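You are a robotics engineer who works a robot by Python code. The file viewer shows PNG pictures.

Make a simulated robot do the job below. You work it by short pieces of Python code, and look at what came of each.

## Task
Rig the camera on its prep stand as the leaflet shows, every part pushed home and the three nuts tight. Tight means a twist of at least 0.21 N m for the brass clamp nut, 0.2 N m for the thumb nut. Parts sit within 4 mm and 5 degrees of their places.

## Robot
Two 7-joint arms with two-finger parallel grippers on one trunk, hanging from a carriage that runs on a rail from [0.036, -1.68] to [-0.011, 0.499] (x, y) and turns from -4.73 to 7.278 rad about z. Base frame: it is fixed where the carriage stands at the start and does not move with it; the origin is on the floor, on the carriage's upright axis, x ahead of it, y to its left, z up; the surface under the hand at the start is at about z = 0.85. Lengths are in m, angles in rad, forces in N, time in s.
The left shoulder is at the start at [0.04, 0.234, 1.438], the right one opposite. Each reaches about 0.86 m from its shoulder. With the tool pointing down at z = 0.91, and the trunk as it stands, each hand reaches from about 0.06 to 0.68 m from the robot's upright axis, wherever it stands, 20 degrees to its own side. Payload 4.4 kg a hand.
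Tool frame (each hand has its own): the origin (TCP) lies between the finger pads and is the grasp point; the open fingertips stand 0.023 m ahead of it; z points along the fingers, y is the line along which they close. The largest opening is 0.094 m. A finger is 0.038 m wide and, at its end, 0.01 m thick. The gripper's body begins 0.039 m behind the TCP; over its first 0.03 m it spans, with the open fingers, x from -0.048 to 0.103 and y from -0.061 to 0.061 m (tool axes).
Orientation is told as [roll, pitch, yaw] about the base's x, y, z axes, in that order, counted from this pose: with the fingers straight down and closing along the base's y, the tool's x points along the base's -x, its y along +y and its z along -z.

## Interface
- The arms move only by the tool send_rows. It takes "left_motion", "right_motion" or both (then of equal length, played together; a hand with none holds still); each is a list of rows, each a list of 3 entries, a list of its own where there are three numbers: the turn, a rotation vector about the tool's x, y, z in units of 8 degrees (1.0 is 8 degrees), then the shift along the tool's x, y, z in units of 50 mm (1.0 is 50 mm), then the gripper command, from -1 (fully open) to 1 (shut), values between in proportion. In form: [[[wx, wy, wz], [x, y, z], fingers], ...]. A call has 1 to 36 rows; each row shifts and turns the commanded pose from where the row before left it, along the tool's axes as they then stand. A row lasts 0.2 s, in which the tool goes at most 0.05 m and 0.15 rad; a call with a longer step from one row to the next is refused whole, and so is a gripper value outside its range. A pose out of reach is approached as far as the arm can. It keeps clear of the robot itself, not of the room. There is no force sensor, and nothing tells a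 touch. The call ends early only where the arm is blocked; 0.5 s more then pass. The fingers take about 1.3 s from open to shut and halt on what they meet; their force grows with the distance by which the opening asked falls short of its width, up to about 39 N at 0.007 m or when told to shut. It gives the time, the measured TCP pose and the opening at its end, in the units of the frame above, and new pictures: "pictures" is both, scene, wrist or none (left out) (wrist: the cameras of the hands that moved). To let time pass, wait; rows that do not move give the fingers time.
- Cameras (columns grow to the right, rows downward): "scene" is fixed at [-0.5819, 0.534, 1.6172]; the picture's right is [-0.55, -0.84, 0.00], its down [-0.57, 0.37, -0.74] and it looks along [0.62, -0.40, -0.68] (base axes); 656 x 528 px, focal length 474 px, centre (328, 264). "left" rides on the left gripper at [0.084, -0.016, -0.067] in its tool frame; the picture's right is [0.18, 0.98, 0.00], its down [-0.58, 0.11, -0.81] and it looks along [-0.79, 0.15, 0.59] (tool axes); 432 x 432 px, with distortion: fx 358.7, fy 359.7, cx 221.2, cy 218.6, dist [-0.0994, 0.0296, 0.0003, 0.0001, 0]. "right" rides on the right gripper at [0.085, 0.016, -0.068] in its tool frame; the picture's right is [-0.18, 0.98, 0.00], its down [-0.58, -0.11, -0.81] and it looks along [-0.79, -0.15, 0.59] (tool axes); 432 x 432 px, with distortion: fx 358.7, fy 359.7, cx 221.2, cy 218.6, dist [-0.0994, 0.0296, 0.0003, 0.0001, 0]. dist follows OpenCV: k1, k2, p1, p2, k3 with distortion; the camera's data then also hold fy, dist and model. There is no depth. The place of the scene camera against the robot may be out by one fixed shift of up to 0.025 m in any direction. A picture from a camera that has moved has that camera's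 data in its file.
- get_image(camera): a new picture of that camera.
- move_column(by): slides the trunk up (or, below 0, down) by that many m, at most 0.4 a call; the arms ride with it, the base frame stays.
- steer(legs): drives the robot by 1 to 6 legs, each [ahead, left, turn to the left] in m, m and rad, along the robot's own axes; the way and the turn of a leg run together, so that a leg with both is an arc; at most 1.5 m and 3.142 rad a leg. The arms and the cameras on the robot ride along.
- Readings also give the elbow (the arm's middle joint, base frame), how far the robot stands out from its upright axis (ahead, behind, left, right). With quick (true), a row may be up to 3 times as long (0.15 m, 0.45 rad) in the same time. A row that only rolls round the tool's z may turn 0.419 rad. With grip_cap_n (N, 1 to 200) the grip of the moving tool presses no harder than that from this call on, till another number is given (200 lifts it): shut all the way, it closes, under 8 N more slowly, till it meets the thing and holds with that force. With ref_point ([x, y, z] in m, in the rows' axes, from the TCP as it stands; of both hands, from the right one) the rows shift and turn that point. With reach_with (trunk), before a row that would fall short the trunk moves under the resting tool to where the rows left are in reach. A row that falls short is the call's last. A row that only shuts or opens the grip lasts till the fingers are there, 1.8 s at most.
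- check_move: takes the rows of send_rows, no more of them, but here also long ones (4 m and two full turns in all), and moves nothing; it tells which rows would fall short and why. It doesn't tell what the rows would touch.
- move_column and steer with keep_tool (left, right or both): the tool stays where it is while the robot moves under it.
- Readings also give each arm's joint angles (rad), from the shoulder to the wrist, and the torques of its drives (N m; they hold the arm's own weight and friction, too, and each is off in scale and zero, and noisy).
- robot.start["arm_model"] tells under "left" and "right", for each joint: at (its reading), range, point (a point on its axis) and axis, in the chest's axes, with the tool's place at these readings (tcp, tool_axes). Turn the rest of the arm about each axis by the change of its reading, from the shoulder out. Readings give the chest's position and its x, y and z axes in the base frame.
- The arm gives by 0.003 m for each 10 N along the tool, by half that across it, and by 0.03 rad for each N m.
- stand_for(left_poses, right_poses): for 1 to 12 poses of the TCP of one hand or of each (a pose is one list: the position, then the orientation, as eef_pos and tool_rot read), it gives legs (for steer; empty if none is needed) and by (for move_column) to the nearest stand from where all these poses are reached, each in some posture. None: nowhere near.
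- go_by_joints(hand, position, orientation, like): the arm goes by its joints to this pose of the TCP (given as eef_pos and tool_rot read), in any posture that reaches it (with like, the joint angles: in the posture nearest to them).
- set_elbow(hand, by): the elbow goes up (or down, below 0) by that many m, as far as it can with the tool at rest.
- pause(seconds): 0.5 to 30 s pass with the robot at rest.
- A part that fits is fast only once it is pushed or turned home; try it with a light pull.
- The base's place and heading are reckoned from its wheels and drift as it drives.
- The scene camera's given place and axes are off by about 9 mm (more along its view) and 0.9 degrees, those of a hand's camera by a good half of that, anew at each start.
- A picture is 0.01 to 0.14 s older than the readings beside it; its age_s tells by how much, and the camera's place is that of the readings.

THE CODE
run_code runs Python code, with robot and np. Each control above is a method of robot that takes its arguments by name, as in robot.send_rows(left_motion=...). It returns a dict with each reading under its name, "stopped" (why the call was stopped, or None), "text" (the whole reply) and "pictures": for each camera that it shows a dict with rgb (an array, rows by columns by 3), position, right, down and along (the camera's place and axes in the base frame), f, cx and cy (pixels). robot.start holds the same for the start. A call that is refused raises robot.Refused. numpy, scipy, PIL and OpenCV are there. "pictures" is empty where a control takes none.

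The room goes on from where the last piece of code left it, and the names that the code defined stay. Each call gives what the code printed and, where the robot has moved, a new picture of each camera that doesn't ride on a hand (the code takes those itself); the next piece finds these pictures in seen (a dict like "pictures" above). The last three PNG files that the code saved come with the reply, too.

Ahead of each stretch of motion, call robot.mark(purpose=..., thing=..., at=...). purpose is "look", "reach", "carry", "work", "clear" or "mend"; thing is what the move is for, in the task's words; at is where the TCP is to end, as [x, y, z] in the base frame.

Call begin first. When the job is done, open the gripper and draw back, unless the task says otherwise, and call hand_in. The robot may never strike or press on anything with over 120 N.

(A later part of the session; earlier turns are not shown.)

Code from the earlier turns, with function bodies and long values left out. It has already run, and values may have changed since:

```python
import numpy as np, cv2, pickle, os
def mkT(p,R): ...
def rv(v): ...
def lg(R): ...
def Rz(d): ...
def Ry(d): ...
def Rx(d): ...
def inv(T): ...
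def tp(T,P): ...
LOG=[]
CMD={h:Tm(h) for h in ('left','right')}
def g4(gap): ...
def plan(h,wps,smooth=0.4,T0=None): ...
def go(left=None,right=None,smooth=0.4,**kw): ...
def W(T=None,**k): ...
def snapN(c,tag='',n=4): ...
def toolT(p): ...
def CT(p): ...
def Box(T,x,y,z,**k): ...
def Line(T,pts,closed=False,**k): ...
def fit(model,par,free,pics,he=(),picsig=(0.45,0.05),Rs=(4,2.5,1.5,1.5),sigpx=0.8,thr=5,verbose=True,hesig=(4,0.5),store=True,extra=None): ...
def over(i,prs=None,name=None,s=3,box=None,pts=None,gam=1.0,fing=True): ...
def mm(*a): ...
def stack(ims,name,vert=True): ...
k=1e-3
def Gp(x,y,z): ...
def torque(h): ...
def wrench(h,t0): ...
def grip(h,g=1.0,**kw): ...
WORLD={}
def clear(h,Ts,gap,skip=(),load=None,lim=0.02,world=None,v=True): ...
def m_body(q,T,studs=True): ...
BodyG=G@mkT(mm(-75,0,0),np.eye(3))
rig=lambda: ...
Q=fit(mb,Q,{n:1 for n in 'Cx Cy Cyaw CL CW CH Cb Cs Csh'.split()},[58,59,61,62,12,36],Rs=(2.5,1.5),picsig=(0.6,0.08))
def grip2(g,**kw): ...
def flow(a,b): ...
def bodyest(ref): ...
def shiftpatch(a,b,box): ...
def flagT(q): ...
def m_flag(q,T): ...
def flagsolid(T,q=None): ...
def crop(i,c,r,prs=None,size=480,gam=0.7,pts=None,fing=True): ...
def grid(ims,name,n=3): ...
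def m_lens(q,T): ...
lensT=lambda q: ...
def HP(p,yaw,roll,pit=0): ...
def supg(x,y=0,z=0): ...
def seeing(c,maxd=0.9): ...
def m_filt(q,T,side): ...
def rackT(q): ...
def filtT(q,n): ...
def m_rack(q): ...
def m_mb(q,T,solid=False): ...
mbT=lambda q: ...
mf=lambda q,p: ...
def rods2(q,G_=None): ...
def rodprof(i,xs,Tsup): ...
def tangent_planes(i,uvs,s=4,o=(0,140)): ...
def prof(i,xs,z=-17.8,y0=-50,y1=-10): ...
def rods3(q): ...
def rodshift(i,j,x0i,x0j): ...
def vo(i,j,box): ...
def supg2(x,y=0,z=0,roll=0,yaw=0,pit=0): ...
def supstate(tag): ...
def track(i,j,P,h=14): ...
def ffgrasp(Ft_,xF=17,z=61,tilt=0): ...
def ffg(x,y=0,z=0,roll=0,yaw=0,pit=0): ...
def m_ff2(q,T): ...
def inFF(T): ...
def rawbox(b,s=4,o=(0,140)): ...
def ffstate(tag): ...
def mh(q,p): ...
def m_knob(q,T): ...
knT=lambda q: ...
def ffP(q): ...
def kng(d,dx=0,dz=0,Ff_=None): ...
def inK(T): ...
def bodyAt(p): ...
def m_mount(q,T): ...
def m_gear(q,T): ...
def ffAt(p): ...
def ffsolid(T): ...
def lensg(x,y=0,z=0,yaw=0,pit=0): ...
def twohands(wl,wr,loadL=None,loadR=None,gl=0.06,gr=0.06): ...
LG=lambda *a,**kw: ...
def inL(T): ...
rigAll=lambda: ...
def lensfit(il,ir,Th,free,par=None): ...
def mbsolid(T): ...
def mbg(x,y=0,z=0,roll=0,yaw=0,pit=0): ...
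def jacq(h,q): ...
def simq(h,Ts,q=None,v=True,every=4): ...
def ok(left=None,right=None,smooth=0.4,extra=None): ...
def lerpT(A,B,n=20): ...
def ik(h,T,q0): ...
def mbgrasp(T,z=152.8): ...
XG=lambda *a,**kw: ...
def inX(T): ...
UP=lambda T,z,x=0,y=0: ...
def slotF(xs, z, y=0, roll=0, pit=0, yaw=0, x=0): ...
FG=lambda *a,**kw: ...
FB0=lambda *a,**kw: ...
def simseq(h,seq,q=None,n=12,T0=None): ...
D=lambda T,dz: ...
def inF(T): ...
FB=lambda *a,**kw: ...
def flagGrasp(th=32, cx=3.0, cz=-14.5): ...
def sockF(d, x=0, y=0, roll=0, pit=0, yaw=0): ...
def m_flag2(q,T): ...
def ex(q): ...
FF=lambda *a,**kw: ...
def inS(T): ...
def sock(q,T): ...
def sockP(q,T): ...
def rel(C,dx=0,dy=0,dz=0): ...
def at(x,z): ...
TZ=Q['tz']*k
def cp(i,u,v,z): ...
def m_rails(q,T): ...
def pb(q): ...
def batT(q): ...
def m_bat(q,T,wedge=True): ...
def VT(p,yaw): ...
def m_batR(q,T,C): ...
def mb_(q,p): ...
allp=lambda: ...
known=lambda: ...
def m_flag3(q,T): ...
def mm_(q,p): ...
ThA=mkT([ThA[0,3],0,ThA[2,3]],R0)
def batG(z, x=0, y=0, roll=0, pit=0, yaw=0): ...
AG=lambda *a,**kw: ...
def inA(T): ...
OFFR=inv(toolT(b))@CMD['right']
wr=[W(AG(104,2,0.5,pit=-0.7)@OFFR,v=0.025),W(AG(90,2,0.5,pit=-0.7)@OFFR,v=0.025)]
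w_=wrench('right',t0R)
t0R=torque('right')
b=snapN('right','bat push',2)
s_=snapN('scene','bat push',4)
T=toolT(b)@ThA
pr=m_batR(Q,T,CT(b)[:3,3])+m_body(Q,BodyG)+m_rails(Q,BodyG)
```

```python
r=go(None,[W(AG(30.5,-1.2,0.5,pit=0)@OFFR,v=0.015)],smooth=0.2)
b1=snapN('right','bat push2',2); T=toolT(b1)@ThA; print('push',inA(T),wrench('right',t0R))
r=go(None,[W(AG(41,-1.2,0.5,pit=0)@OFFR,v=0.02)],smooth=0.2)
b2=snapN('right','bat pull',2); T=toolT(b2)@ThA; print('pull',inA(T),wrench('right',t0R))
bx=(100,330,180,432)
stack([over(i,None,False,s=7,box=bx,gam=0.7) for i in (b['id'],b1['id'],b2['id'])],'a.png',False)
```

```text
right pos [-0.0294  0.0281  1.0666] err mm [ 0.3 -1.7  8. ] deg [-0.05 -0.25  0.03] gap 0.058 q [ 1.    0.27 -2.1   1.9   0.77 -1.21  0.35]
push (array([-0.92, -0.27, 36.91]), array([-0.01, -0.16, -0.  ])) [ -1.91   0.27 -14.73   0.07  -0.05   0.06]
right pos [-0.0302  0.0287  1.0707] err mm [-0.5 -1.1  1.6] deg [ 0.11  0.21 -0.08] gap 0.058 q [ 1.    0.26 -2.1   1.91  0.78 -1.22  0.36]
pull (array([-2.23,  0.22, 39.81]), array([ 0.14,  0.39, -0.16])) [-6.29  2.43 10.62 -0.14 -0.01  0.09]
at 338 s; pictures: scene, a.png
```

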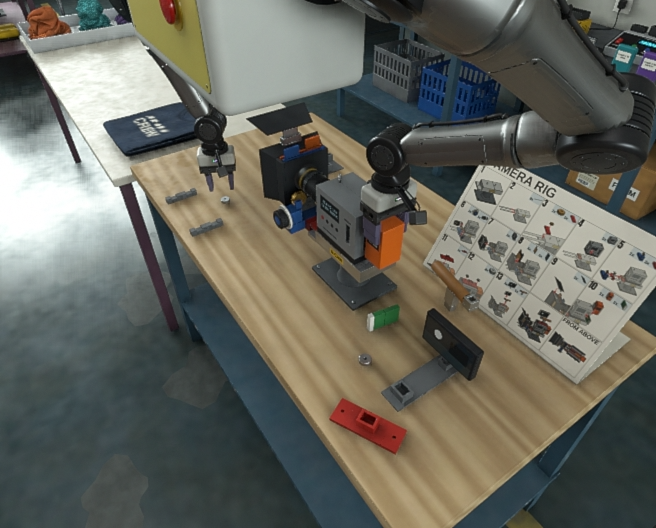

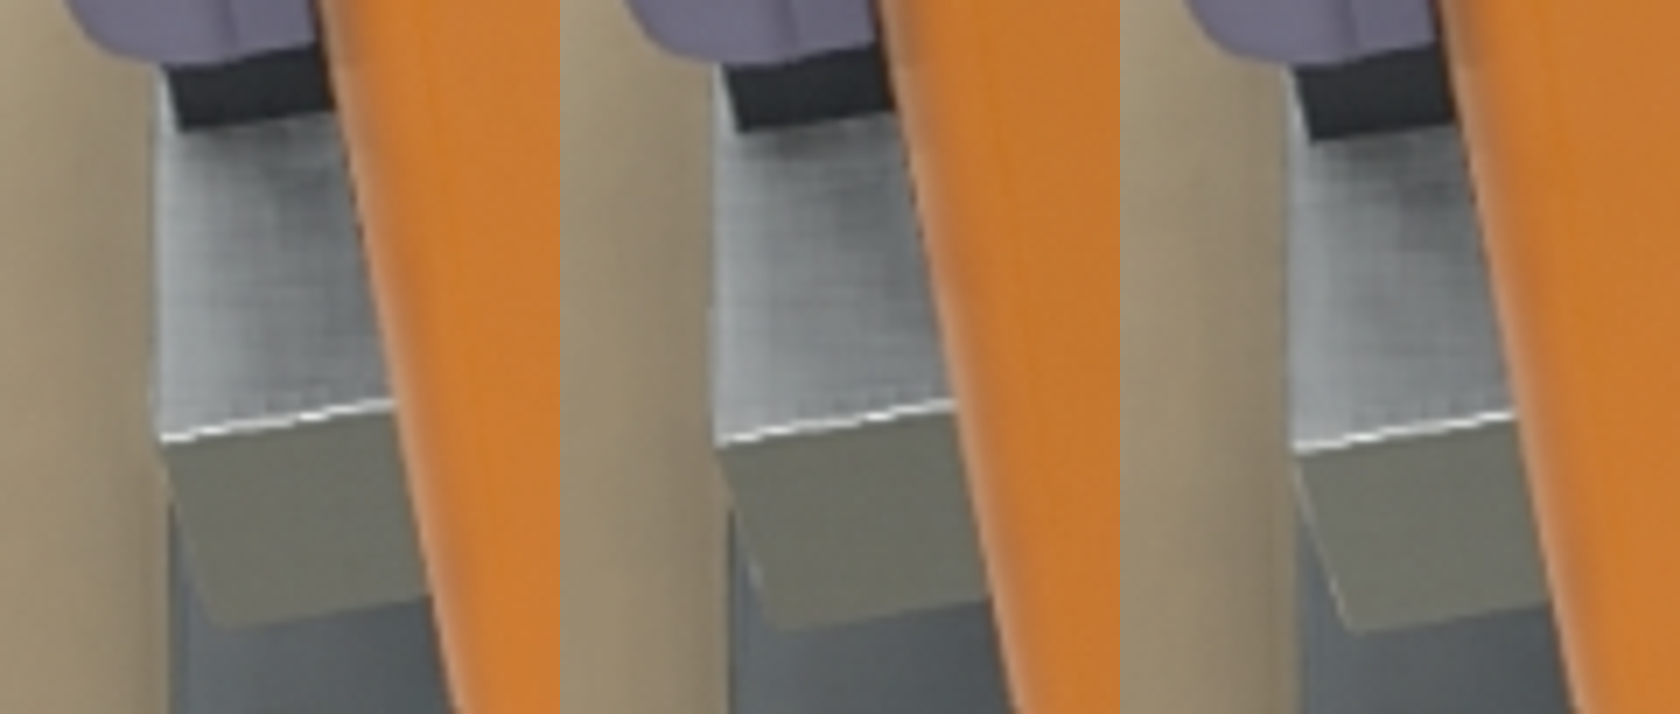

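```python
r=go(None,[W(AG(34.5,-1.2,0.5,pit=0)@OFFR,v=0.02)],smooth=0.2)
b=snapN('right','bat seat',1); print(inA(toolT(b)@ThA))
BatG=batG(37,-1.1); WORLD['battery']=m_bat(Q,BatG,False)
cc=np.array([-0.09,0.06,0.87])
grid([crop(83,cc,0.05,None,size=640,gam=0.8),crop(187,cc,0.05,None,size=640,gam=0.8),crop(56,cc,0.05,None,size=640,gam=0.8)],'a.png',3)
print(seeing(Gp(-117,48,66),0.5))
```

```text
right pos [-0.0287  0.0296  1.068 ] err mm [ 1.  -0.2  5.4] deg [-0.05 -0.08 -0.03] gap 0.058 q [ 1.    0.26 -2.1   1.9   0.77 -1.21  0.35]
(array([-1.05,  0.31, 37.41]), array([ 0.03,  0.09, -0.16]))
[(27, 0.16), (30, 0.16), (32, 0.16), (34, 0.16), (36, 0.22), (41, 0.23), (44, 0.22), (46, 0.22), (56, 0.35), (57, 0.22), (69, 0.24), (70, 0.21), (72, 0.23), (73, 0.19), (75, 0.23), (76, 0.19), (189, 0.24), (191, 0.22), (193, 0.21), (194, 0.19), (196, 0.19), (198, 0.19), (199, 0.19), (200, 0.19)]
at 339 s; pictures: scene, a.png
```

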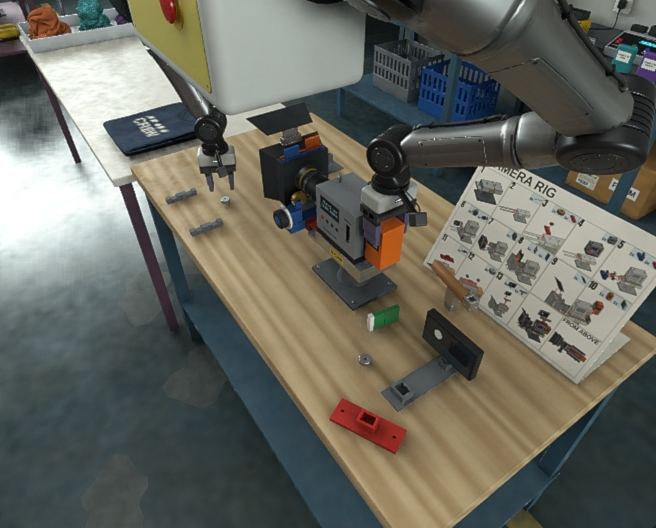

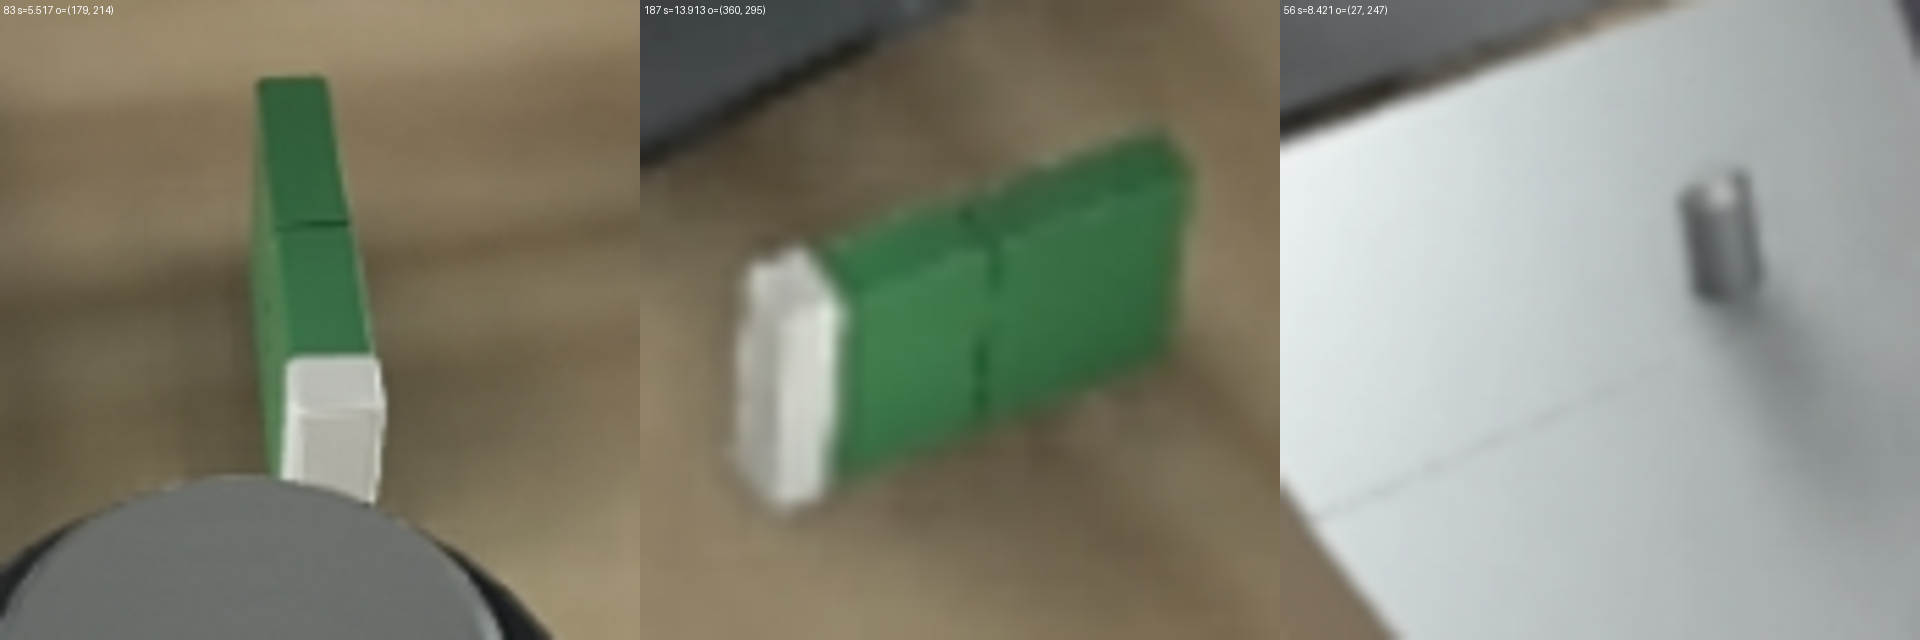

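```python
print([np.round(cp(187,u-640,v,TZ),4) for u,v in [(1175,355),(830,485),(790,517),(735,465)]])
for z in (0.885,0.89): print(z,[np.round(cp(187,u-640,v,z),4)[:2] for u,v in [(1195,170),(1160,128),(1000,243),(845,290),(790,322)]],[np.round(cp(83,u,v,z),4)[:2] for u,v in [(258,80),(326,76),(275,231),(348,221),(287,358),(378,354),(292,408),(385,403)]])
def cardT(q): return mkT(mm(q['Dx'],q['Dy'],Q['tz']),Rz(q['Dyaw']))
def m_card(q,T):
    t=q['Dt']/2*k; t2=q['Dt2']/2*k; e=q['De']*k
    return [Box(T,(-t,t),(0,q['Ds']*k),(0,q['DH']*k)),Box(T,(-t,t),(q['Ds']*k,q['Dc']*k),(0,q['DH']*k),skip=('-y',)),Box(T,(-t2,t2),(q['Dc']*k,q['DL']*k),(-e,q['DH']*k+e))]
ims=[crop(i,Gp(-117,48,66),0.04,None,size=480,gam=0.7) for i in (187,190)]
print([(i,d) for i,d in seeing(np.array([0.2707,0.0794,0.91]),0.6) if i<63])
grid(ims,'a.png',2)
```

```text
[array([-0.098 ,  0.0256,  0.8498]), array([-0.0895,  0.0867,  0.8498]), array([-0.0912,  0.0956,  0.8498]), array([-0.0782,  0.0965,  0.8498])]
0.885 [array([-0.0927,  0.0215]), array([-0.0828,  0.0204]), array([-0.0881,  0.0559]), array([-0.0828,  0.0814]), array([-0.0834,  0.0922])] [array([-0.0882,  0.017 ]), array([-0.0997,  0.0181]), array([-0.0828,  0.0535]), array([-0.0943,  0.0534]), array([-0.0785,  0.0795]), array([-0.0914,  0.0813]), array([-0.0771,  0.0889]), array([-0.09  ,  0.0904])]
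0.89 [array([-0.096 ,  0.0249]), array([-0.0862,  0.0238]), array([-0.0915,  0.0591]), array([-0.0862,  0.0844]), array([-0.0868,  0.0951])] [array([-0.0867,  0.0231]), array([-0.0979,  0.0241]), array([-0.0814,  0.0587]), array([-0.0926,  0.0587]), array([-0.0773,  0.0841]), array([-0.0899,  0.0858]), array([-0.0758,  0.0932]), array([-0.0884,  0.0948])]
[(7, 0.27), (12, 0.31), (14, 0.23), (15, 0.31), (16, 0.2), (17, 0.31), (18, 0.2), (19, 0.31), (21, 0.31), (22, 0.21), (23, 0.31), (24, 0.13), (25, 0.31), (26, 0.18), (27, 0.42), (30, 0.42), (32, 0.42), (34, 0.42), (36, 0.49), (40, 0.26), (41, 0.49), (42, 0.25), (43, 0.25), (44, 0.49), (46, 0.49), (47, 0.25), (48, 0.25), (49, 0.25), (51, 0.24), (52, 0.24), (53, 0.24), (54, 0.24), (55, 0.25), (57, 0.49), (58, 0.39), (59, 0.5)]
at 339 s; pictures: a.png
```

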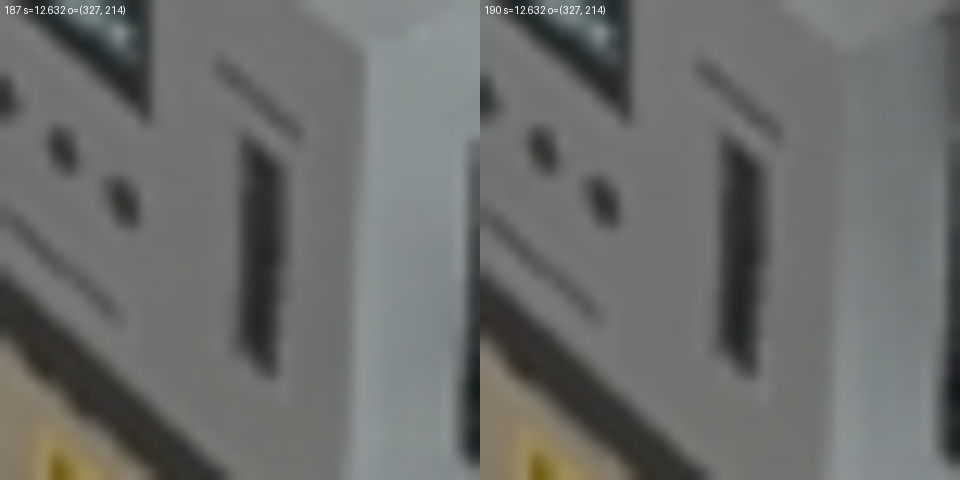

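```python
qd=dict(Dx=-92,Dy=24,Dyaw=-8,Dt=11.5,Dt2=12.8,De=0.3,Ds=35,Dc=61.5,DL=71,DH=40)
def md(q,p): return m_card(q,cardT(q))+(known() if p['cam']=='scene' else [dict(x,occ=True) for x in []])
qd=fit(md,qd,dict(Dx=3,Dy=3,Dyaw=3,Dt=1,Dt2=1,Ds=2,Dc=2,DL=2,DH=2),[83,187],Rs=(3,2,1.5),store=False)
def m_slot(q,T): 
    y=Q['CW']/2*k; return [Line(T,[[ (q['Sx']+sx*q['Sw']/2)*k,y,(q['Sz']+sz*q['Sh']/2)*k] for sx,sz in((1,1),(-1,1),(-1,-1),(1,-1))],closed=True)]
qs=fit(lambda q,p:m_slot(q,BodyG)+known(),dict(Sx=-42.5,Sz=66.5,Sw=13,Sh=43),dict(Sx=3,Sz=3,Sw=2,Sh=2),[187],Rs=(2,1.5),store=False)
pr=m_card(qd,cardT(qd))
grid([crop(83,cc,0.05,pr,size=640,gam=0.8),crop(187,cc,0.05,pr,size=640,gam=0.8),crop(187,Gp(-117,48,66),0.04,m_slot(qs,BodyG),size=640,gam=0.8)],'a.png',3)
I=over(10,None,False,s=14,box=(265,100,325,175),gam=1,fing=False); J=over(10,None,False,s=14,box=(140,290,230,370),gam=1,fing=False); stack([I,J],'b.png',False)
```

```text
Dx=-91.65(0.44) Dy=25.00(0.81) Dyaw=-8.01(0.27) Dt=11.18(0.28) Dt2=12.63(0.39) Ds=34.35(0.77) Dc=61.99(0.60) DL=71.59(0.68) DH=41.45(0.72)
 pic 83 n 248 med 0.2 dpose mm [-0.08  0.05 -0.06] deg [ 0.    0.01 -0.  ]
 pic 187 n 1720 med 0.28 dpose mm [-0.08 -0.72 -0.4 ] deg [ 0.01 -0.01  0.03]
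Sx=-44.71(1.16) Sz=66.77(1.88) Sw=12.33(1.52) Sh=43.19(1.85)
 pic 187 n 1472 med 0.3 dpose mm [ 0.12 -0.1  -0.1 ] deg [0. 0. 0.]
at 339 s; pictures: a.png
```

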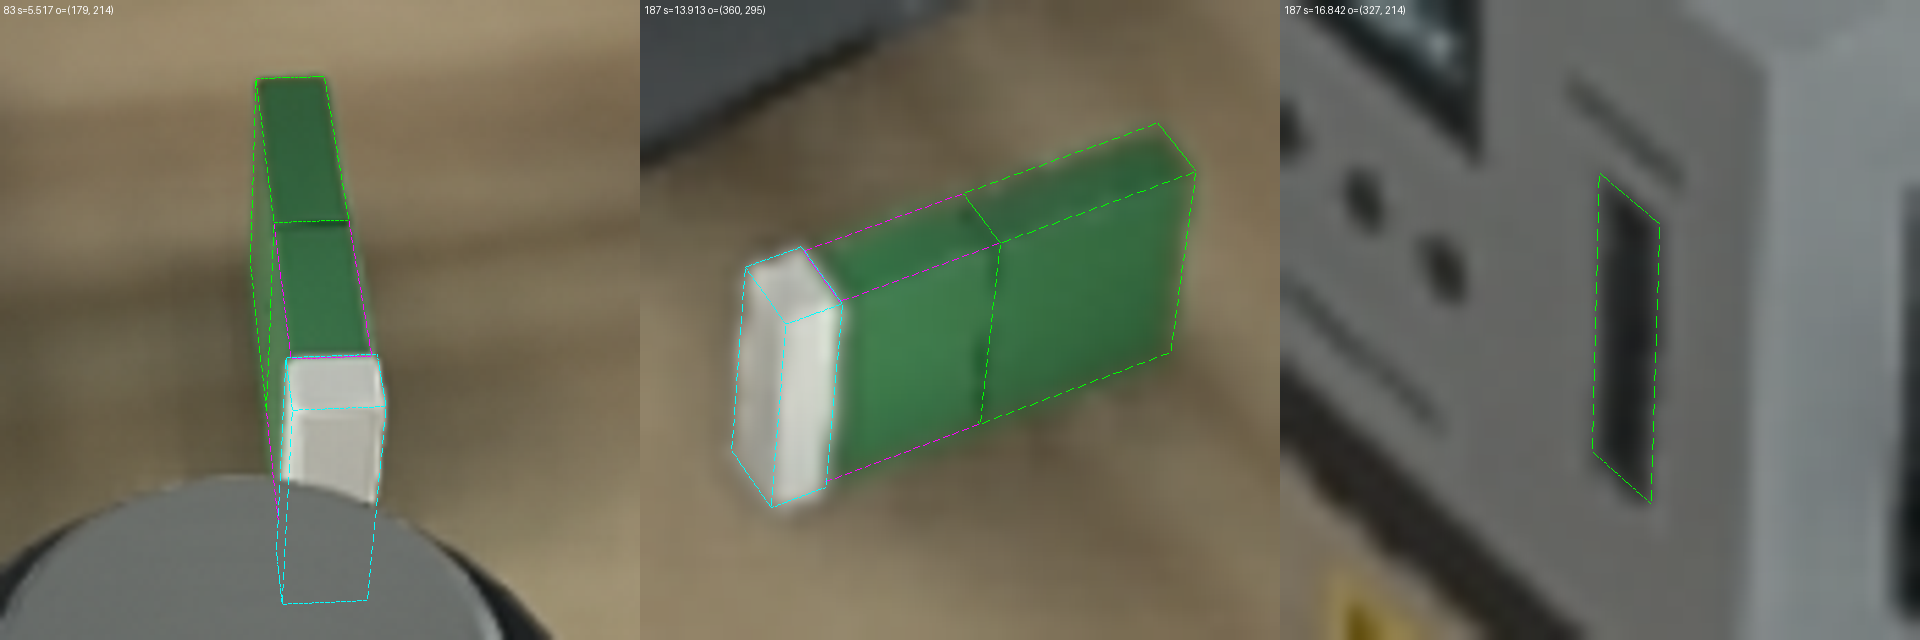

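```python
Q.update(qd); Q.update(qs)
I=over(10,None,False,s=12,box=(290,305,370,365),gam=1,fing=False); J=over(10,None,False,s=10,box=(140,290,230,370),gam=1,fing=False); stack([I,J],'b.png',False)
```

```text
at 339 s; pictures: b.png
```

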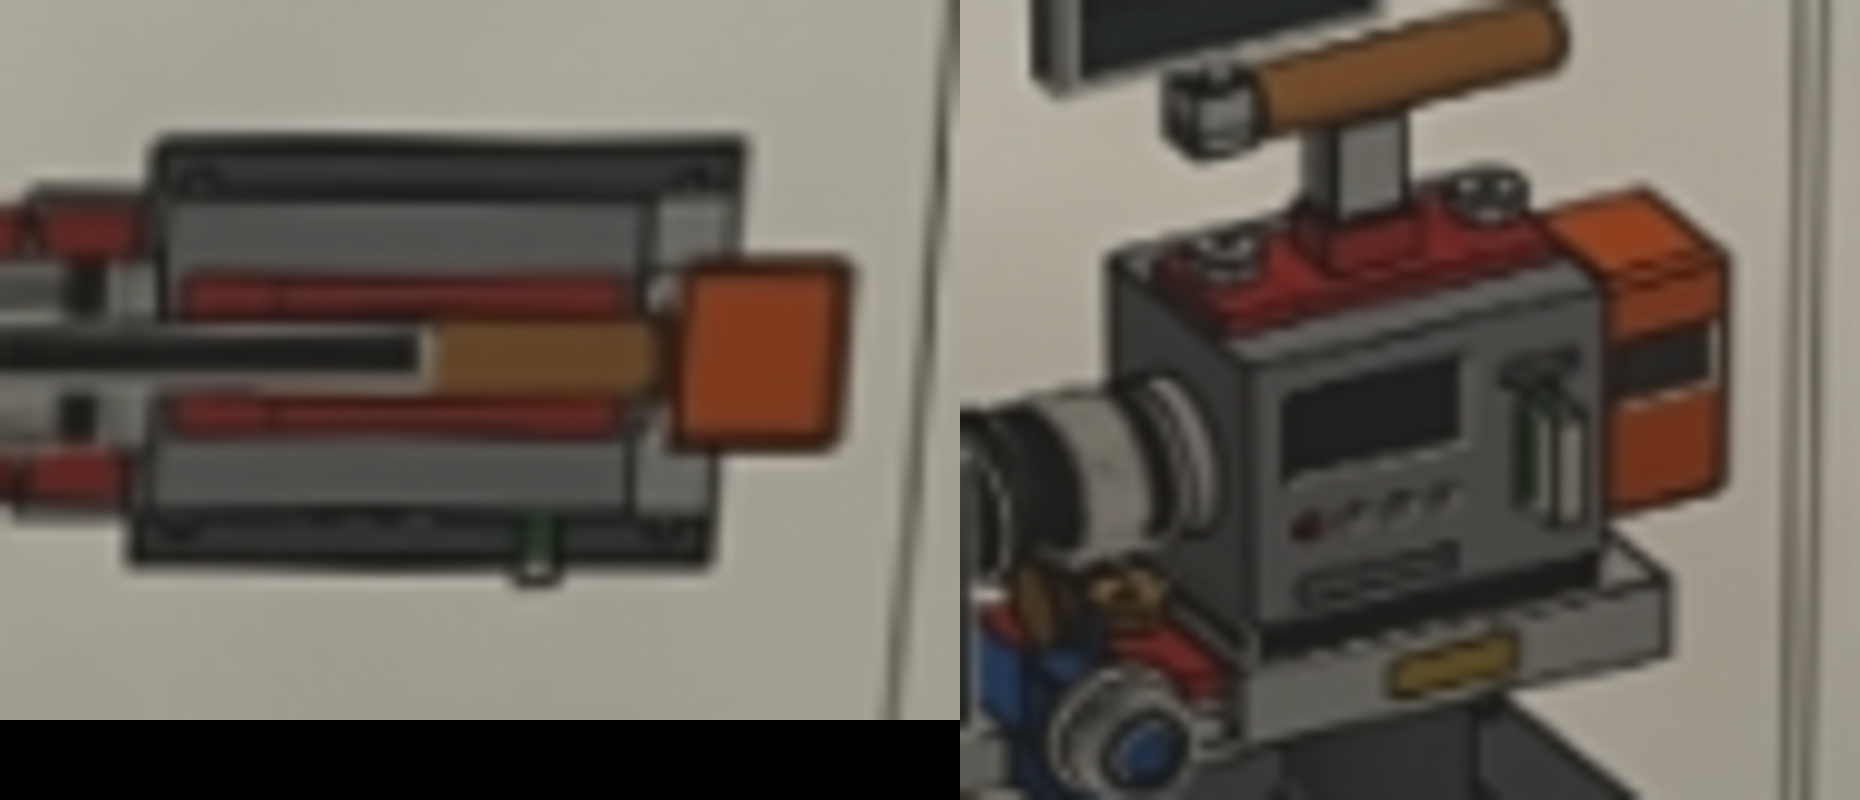

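```python
Ct=cardT(Q); WORLD['card']=m_card(Q,Ct)
def cardGrasp(tau=30,cy=18,zlow=5):
    s,c_=np.sin(np.radians(tau)),np.cos(np.radians(tau))
    z=np.array([0,-s,-c_]); x=np.array([0,c_,-s]); p=np.array([0,Q['DL']-cy+19*c_+23*s,zlow+23*c_+19*s])
    return mkT(p*k,np.c_[x,np.cross(z,x),z])
TgC=cardGrasp(); Gc=Ct@TgC
def slotC(d,x=0,z=0,pit=0,yaw=0,roll=0): # card frame with its leading end d inside the body's side
    return BodyG@mkT(mm(Q['Sx']+x,Q['CW']/2-d,Q['Sz']+z),Rz(yaw)@Rx(pit)@Ry(roll))@mkT(mm(0,0,-Q['DH']/2),np.eye(3))
clear('right',[slotC(49.5)@TgC],0.0126,lim=0.03); clear('right',[Gc],0.035,lim=0.04)
Trel=AG(37,-1.2,0.5)@OFFR
Pre=Gc@mkT(mm(0,0,-55),np.eye(3))
L_=lerpT(Trel,Pre,10)
wr=[W(UP(Trel,0.035,-0.004),v=0.12),W(mkT([-0.06,0.10,1.115],L_[1][:3,:3]),v=0.2,w=0.7),W(mkT([-0.085,0.15,1.02],L_[7][:3,:3]),g=g4(0.036),v=0.22,w=0.7),W(Pre,v=0.15,w=0.7)]
print(ok(None,wr,extra=[Gc,UP(Gc,0.06),slotC(-25,-40,-15)@TgC,slotC(-5)@TgC,slotC(50)@TgC]))
print([clear('right',[T],0.075 if g<0 else 0.075,lim=0.06,v=False)[:1] for T,g in plan('right',wr)])
```

```text
clear: tip+/body 4.1, tip-/body 4.1, fin+/body 15.2, fin-/body 15.2, xbox/body 23.7, tip-/rails 27.3, rail/body 28.5, tip-/battery 28.8
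  clear: tip+/table 4.8, tip-/table 4.8, fin+/card 11.2, fin-/card 11.2, tip+/card 11.2, tip-/card 11.2, rail/stand 17.7, body/stand 20.3, cam/table 24.4
(True, 'every row is in reach')
[[(7.0, 'fin-', 'battery')], [(5.5, 'tip-', 'battery')], [(4.1, 'tip-', 'battery')], [(12.5, 'tip-', 'battery')], [(17.1, 'tip-', 'battery')], [(14.5, 'tip-', 'battery')], [(17.4, 'tip-', 'battery')], [(28.3, 'tip-', 'battery')], [(38.5, 'tip-', 'battery')], [(50.3, 'tip-', 'battery')], [], [], [], [(46.1, 'tip+', 'stand')], [(33.2, 'tip+', 'stand')], [(25.6, 'tip+', 'stand')], [(24.3, 'tip+', 'stand')]]
at 339 s; pictures: scene
```

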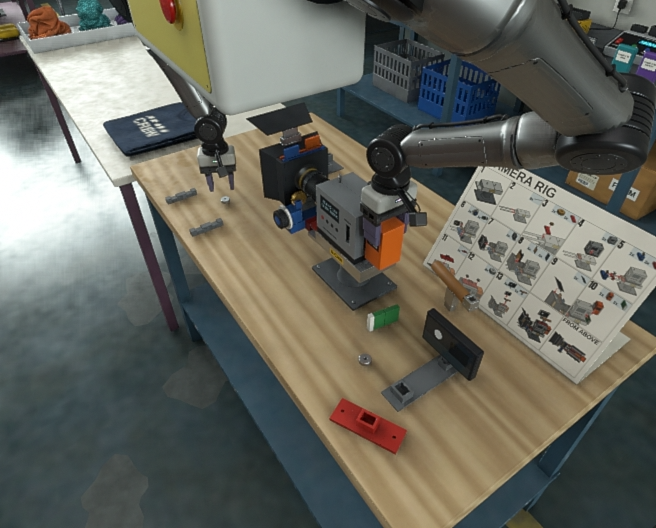

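```python
robot.mark(purpose='clear',thing='battery',at=list(UP(Trel,0.045)[:3,3]))
r=go(None,[W(Trel,g=g4(0.076),t=0.6)])
robot.mark(purpose='reach',thing='card',at=list(Gc[:3,3]))
wr=[W(UP(Trel,0.048,-0.004),v=0.12),W(mkT([-0.065,0.10,1.12],L_[1][:3,:3]),v=0.2,w=0.7),W(mkT([-0.085,0.15,1.02],L_[7][:3,:3]),g=g4(0.036),v=0.22,w=0.7),W(Pre,v=0.15,w=0.7)]
r=go(None,wr); b=snapN('right','card pre'); s_=snapN('scene','card pre',4); icp=b['id']
stack([over(b['id'],m_card(Q,Ct)+rig(),False,s=2.2),over(s_['id'],m_bat(Q,BatG,False)+m_body(Q,BodyG)+m_card(Q,Ct),False,s=5,box=(280,160,450,340),gam=0.7)],'a.png',False)
```

```text
right pos [-0.0278  0.0281  1.0667] err mm [ 1.9 -1.7  1.6] deg [-0.05 -0.2  -0.03] gap 0.076 q [ 1.    0.26 -2.1   1.89  0.77 -1.21  0.35]
right pos [-0.0758  0.1329  0.9335] err mm [ 0.7 -0.1  1.6] deg [-0.02  0.    0.03] gap 0.0359 q [ 0.25  0.37 -1.84  1.59 -0.35 -1.39  2.05]
at 345 s; pictures: scene, a.png
```

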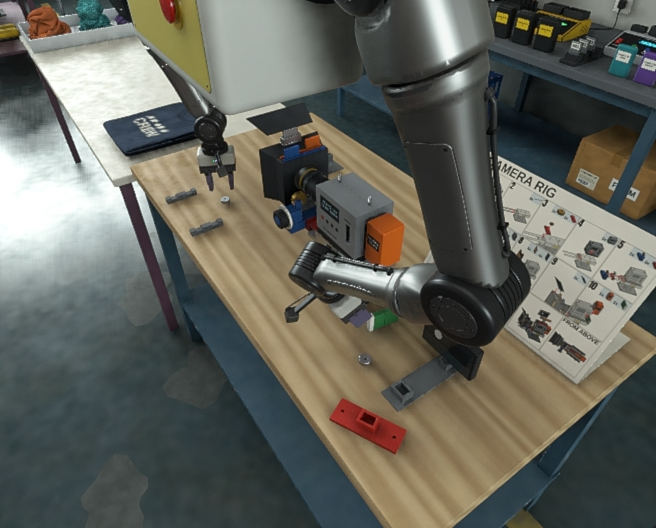

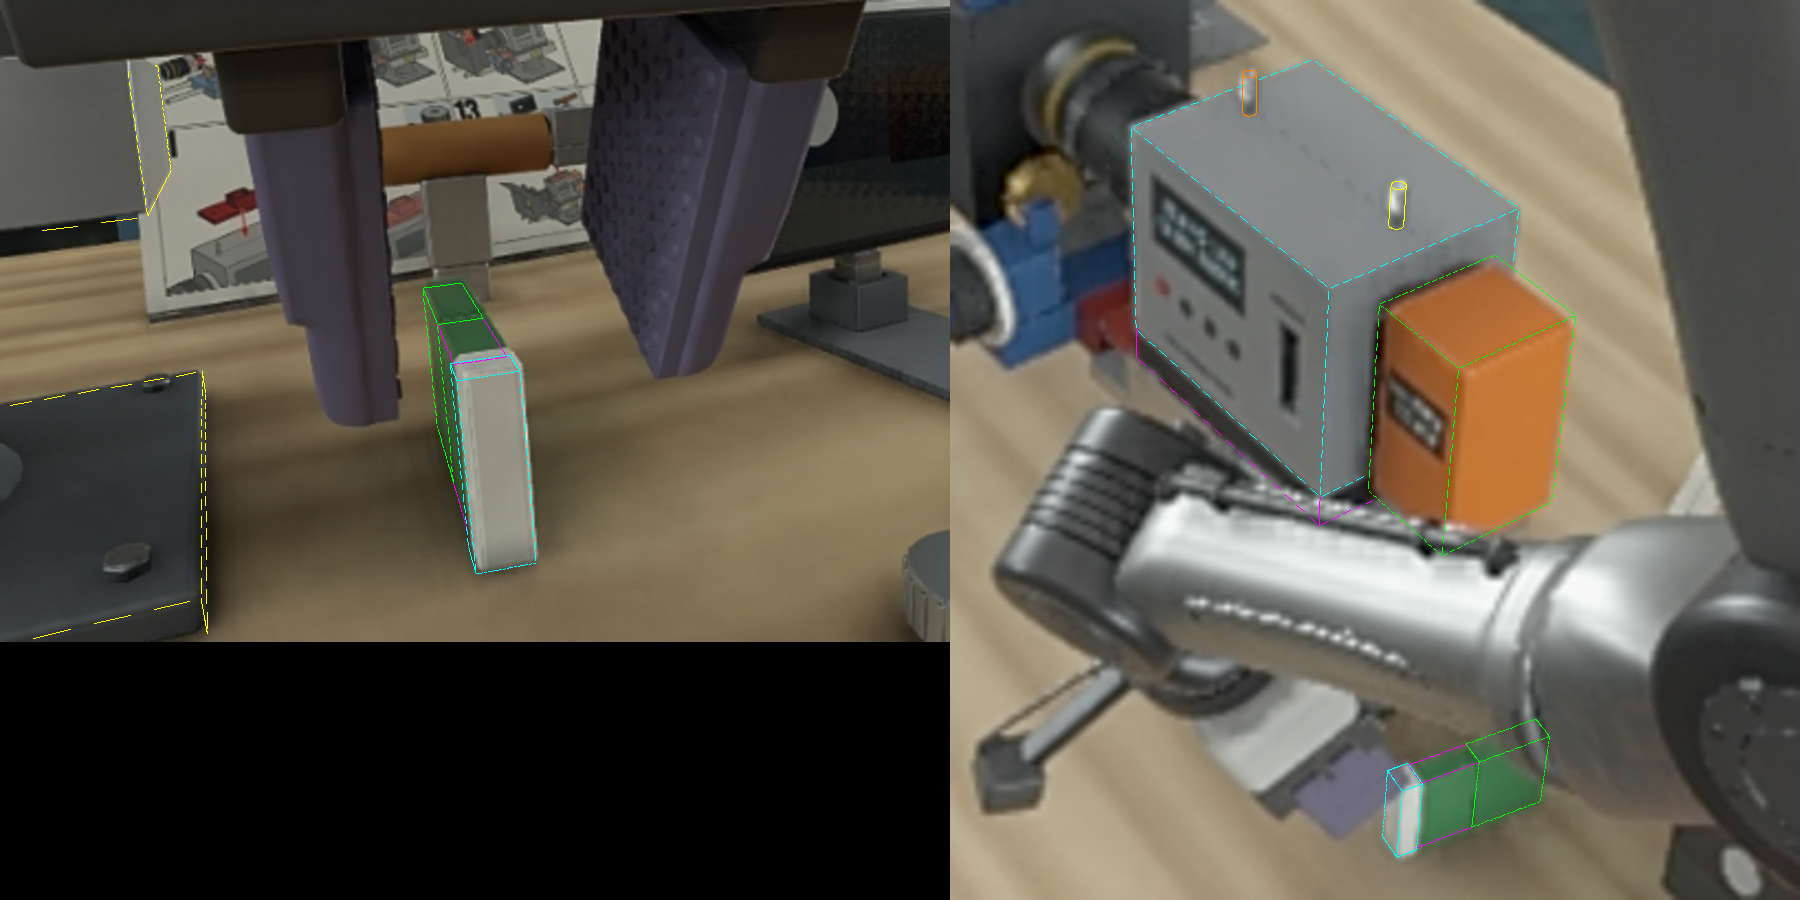

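```python
def cardT(q): return mkT(mm(q['Dx'],q['Dy'],Q['tz']),Rz(q['Dyaw'])@Rx(q['Dp']))
q0d={**{n:Q[n] for n in Q if n[0]=='D'},'Dp':0.6,'De':0.8,'DH':41.8}
def exd(q,*a): return np.array([(q['DL']*np.radians(q['Dp'])-q['De'])/0.1])
qd=fit(lambda q,p:m_card(q,cardT(q))+(known() if p['cam']=='scene' else rig()),q0d,dict(Dx=2,Dy=2,Dyaw=2,Dt=1,Dt2=1,Ds=2,Dc=2,DL=2,DH=2,De=0.5,Dp=0.5),[83,187,icp],Rs=(3,2,1.5),extra=exd)
pr=m_card(qd,cardT(qd))
grid([crop(icp,cc+[0,0.015,0.003],0.04,pr,size=900,gam=0.8),crop(icp,cc+[0,0.015,0.003],0.04,None,size=900,gam=0.7)],'a.png',2)
```

```text
Dx=-91.86(0.21) Dy=26.14(0.59) Dyaw=-8.06(0.15) Dt=11.13(0.20) Dt2=11.72(0.14) Ds=34.80(0.68) Dc=62.18(0.63) DL=70.99(0.68) DH=42.23(0.33) De=0.40(0.16) Dp=0.32(0.14)
 pic 83 n 370 med 0.28 dpose mm [-0.39  0.33 -0.07] deg [0.01 0.04 0.01]
 pic 187 n 1735 med 0.28 dpose mm [ 0.31 -0.89 -0.38] deg [ 0.05 -0.03 -0.  ]
 pic 201 n 387 med 0.3 dpose mm [-0.17 -0.01 -0.86] deg [0.03 0.01 0.02]
at 345 s; pictures: a.png
```

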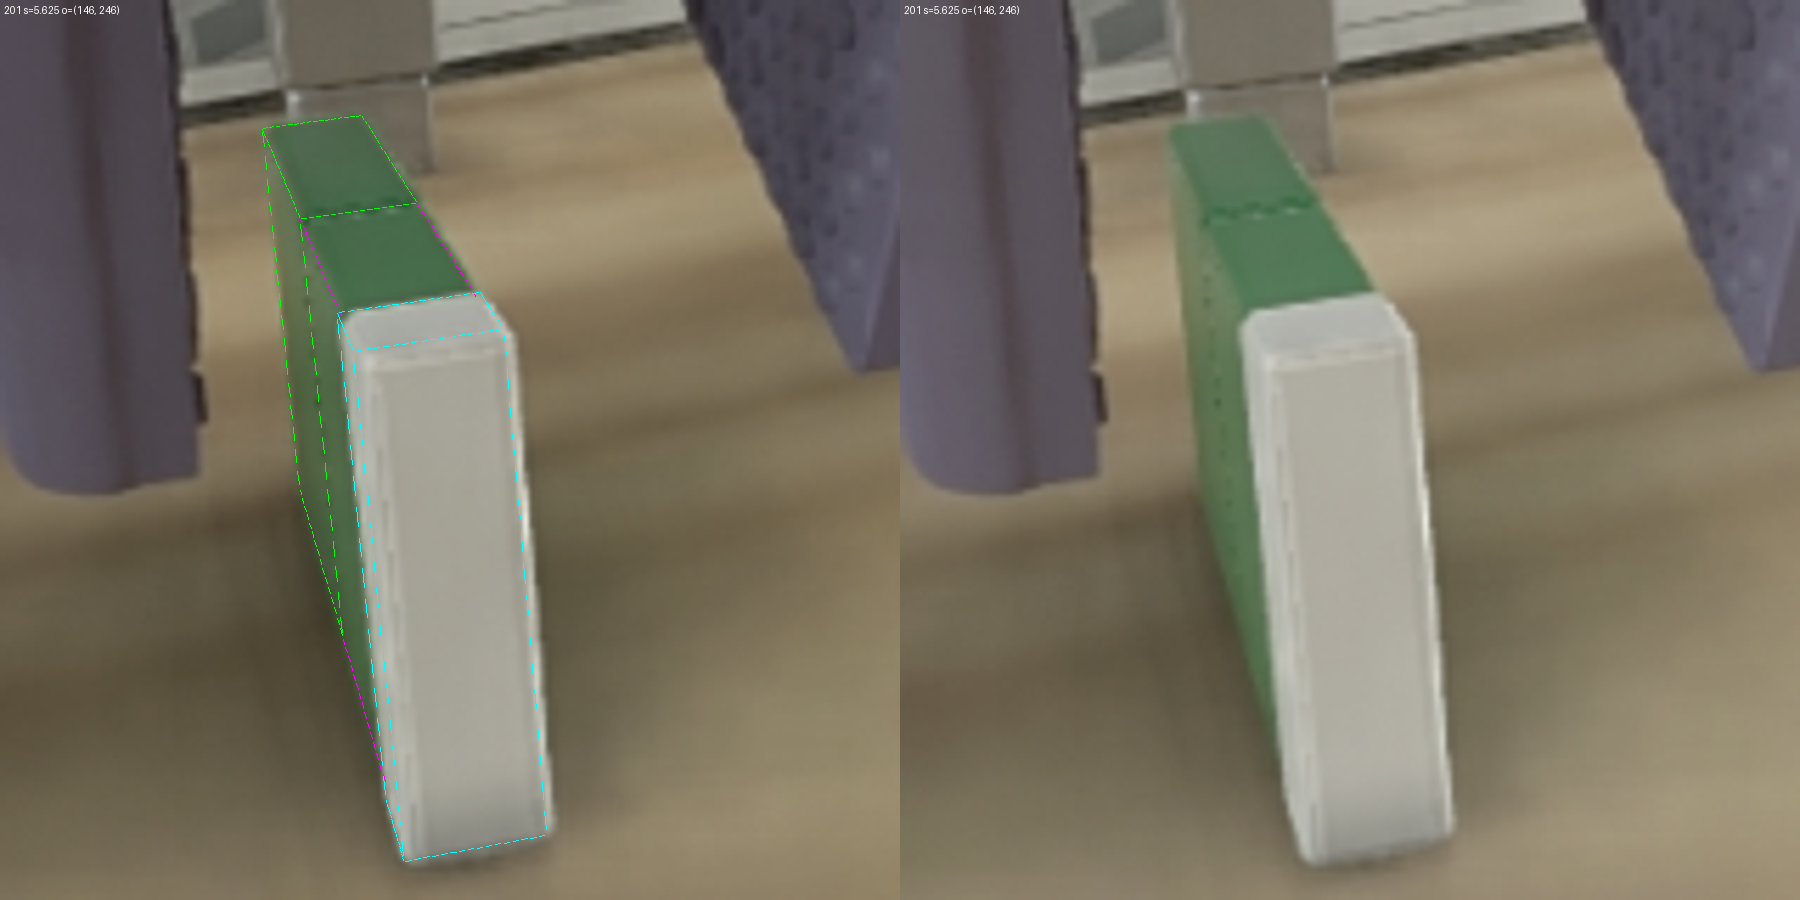

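```python
Q.update(qd); Q['Dx']-=0.25; Ct=cardT(Q); WORLD['card']=m_card(Q,Ct); TgC=cardGrasp(30,18,5); Gc=Ct@TgC
OFFR=inv(toolT(LOG[icp]))@CMD['right']
r=go(None,[W(Gc@OFFR,g=g4(0.026),v=0.08)]); r=grip('right',1.0)
b=snapN('right','card grip'); icg=b['id']
ThC=inv(toolT(b))@Ct; print(np.round((ThC[:3,3]-inv(TgC)[:3,3])*1e3,2),np.round(np.degrees(lg(ThC[:3,:3]@TgC[:3,:3])),2))
pr=m_card(Q,Ct)+rig()
stack([over(icg,pr,False,s=2.2),over(icg,None,False,s=2.2)],'a.png',False)
```

```text
right pos [-0.0795  0.1035  0.8856] err mm [ 1.8 -2.7  1.7] deg [-0.04 -0.01  0.04] gap 0.0258 q [ 0.26  0.32 -1.83  1.38 -0.32 -1.22  2.09]
right gap 0.0113
[ 2.11 -0.85 -0.21] [ 0.06 -0.09 -0.03]
at 347 s; pictures: scene, a.png
```

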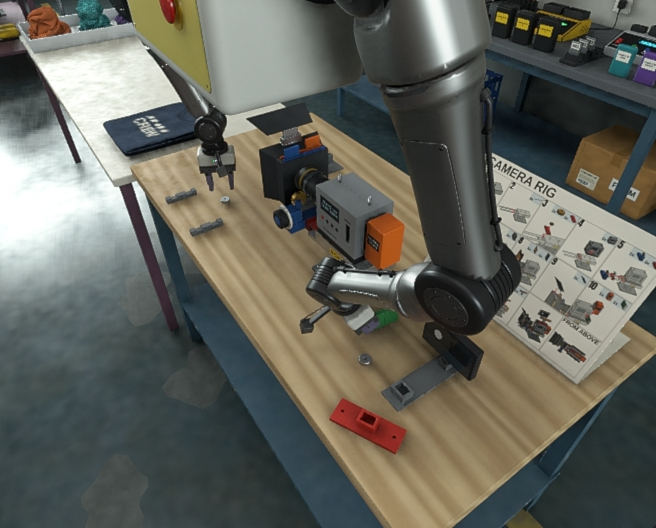

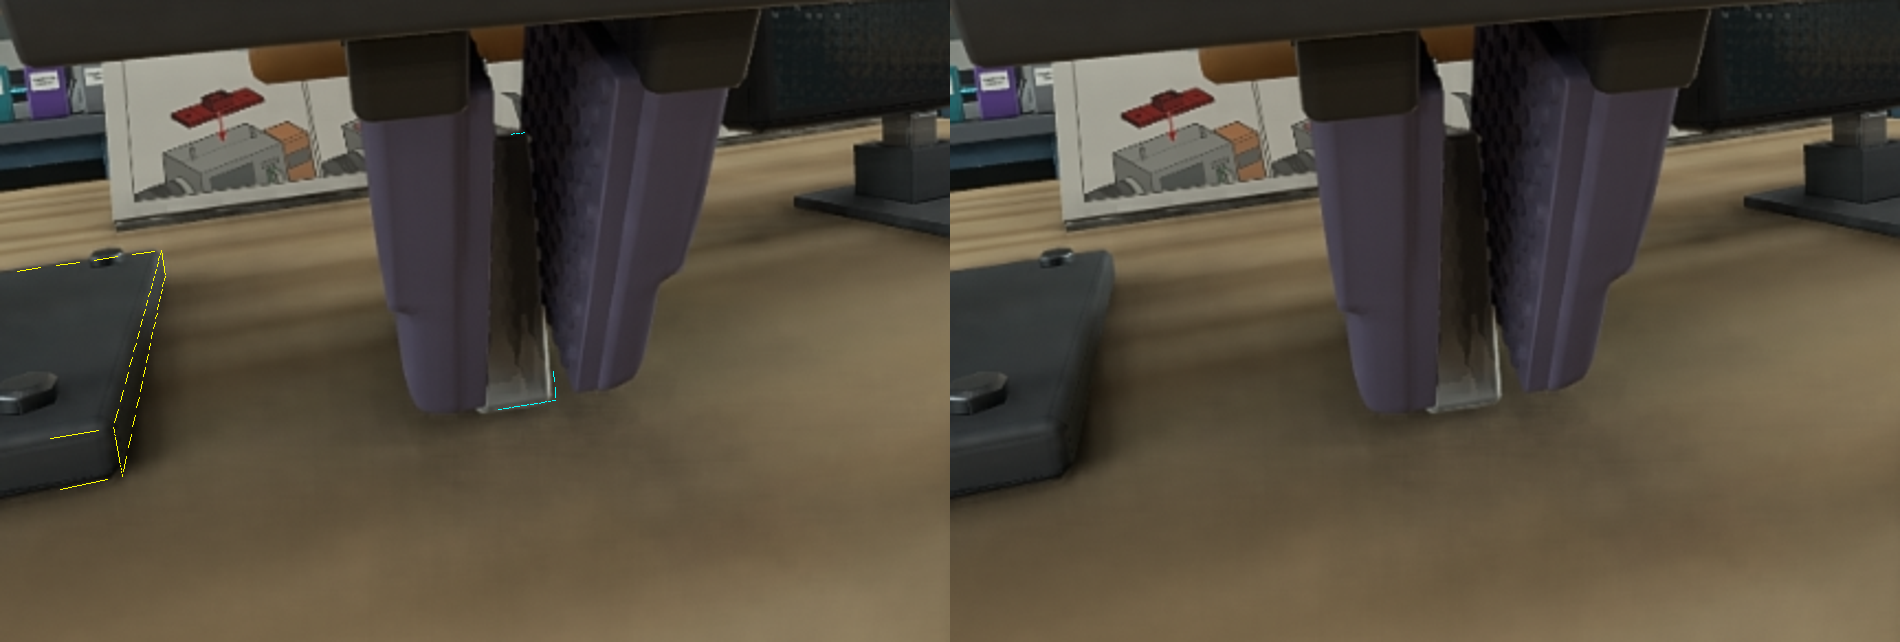

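```python
fit(lambda q,p:m_card(Q,Ct)[2:]+rig(),dict(z=0),dict(z=1),[icg],Rs=(3,2,1.5),picsig=(0.8,0.08))
ThC=inv(toolT(LOG[icg]))@Ct; print(np.round((ThC[:3,3]-inv(TgC)[:3,3])*1e3,2),np.round(np.degrees(lg(ThC[:3,:3]@TgC[:3,:3])),2))
e=lg(TgC[:3,:3]@ThC[:3,:3]); ThC=mkT([ThC[0,3],0,ThC[2,3]],TgC[:3,:3].T@rv([e[0],0,0]))
ldC=m_card(Q,ThC); CG=lambda *a,**kw: slotC(*a,**kw)@inv(ThC)
def inC(T):
    X=inv(slotC(0))@T; p=tp(X,mm(0,0,Q['DH']/2))*1e3-[0,0,Q['DH']/2]; return np.round(p,2),np.round(np.degrees(lg(X[:3,:3])),2)
T1=CMD['right']
wr=[W(UP(T1,0.03,0,0.004),v=0.12),W(CG(-30,-75,-60),v=0.2),W(CG(-14,-40,-5),v=0.15)]
o=ok(None,wr); print(o)
cs=[clear('right',[T],0.012,lim=0.06,load=ldC,skip=('card',),v=False)[:1] for T,g in plan('right',wr)]; print(cs)
if o[0] and min(c_[0][0] for c_ in cs[2:] if c_)>10:
    robot.mark(purpose='carry',thing='card',at=list(CG(50)[:3,3]))
    r=go(None,wr); b=snapN('right','card side'); ics=b['id']
    T=toolT(b)@ThC; print(inC(T))
    pr=m_body(Q,BodyG)+m_slot(Q,BodyG)+rig()+m_bat(Q,BatG,False)
    stack([over(ics,pr,False,s=2.2),over(ics,None,False,s=2.2)],'a.png',False)
```

```text
z=0.00(1.00)
 pic 203 n 55 med 0.48 dpose mm [-0.39 -0.25  0.07] deg [0.02 0.02 0.01]
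[ 2.39 -0.51 -0.31] [ 0.05 -0.1  -0.01]
(True, 'every row is in reach')
[[(3.1, 'LOAD', 'table')], [(17.8, 'LOAD', 'table')], [(37.9, 'rail', 'stand')], [(27.8, 'LOAD', 'battery')], [(29.3, 'LOAD', 'stand')], [(24.8, 'LOAD', 'stand')], [(26.9, 'LOAD', 'stand')], [(20.0, 'LOAD', 'body')], [(16.7, 'LOAD', 'body')]]
right pos [-0.01    0.1678  1.0394] err mm [ 3.5 -1.6  1.9] deg [ 0.1   0.1  -0.34] gap 0.0113 q [ 0.26  0.3  -1.89  1.9  -0.35 -1.68  1.83]
(array([-37.43,  12.45,  -3.22]), array([ 0.14,  0.05, -0.37]))
at 349 s; pictures: scene, a.png
```

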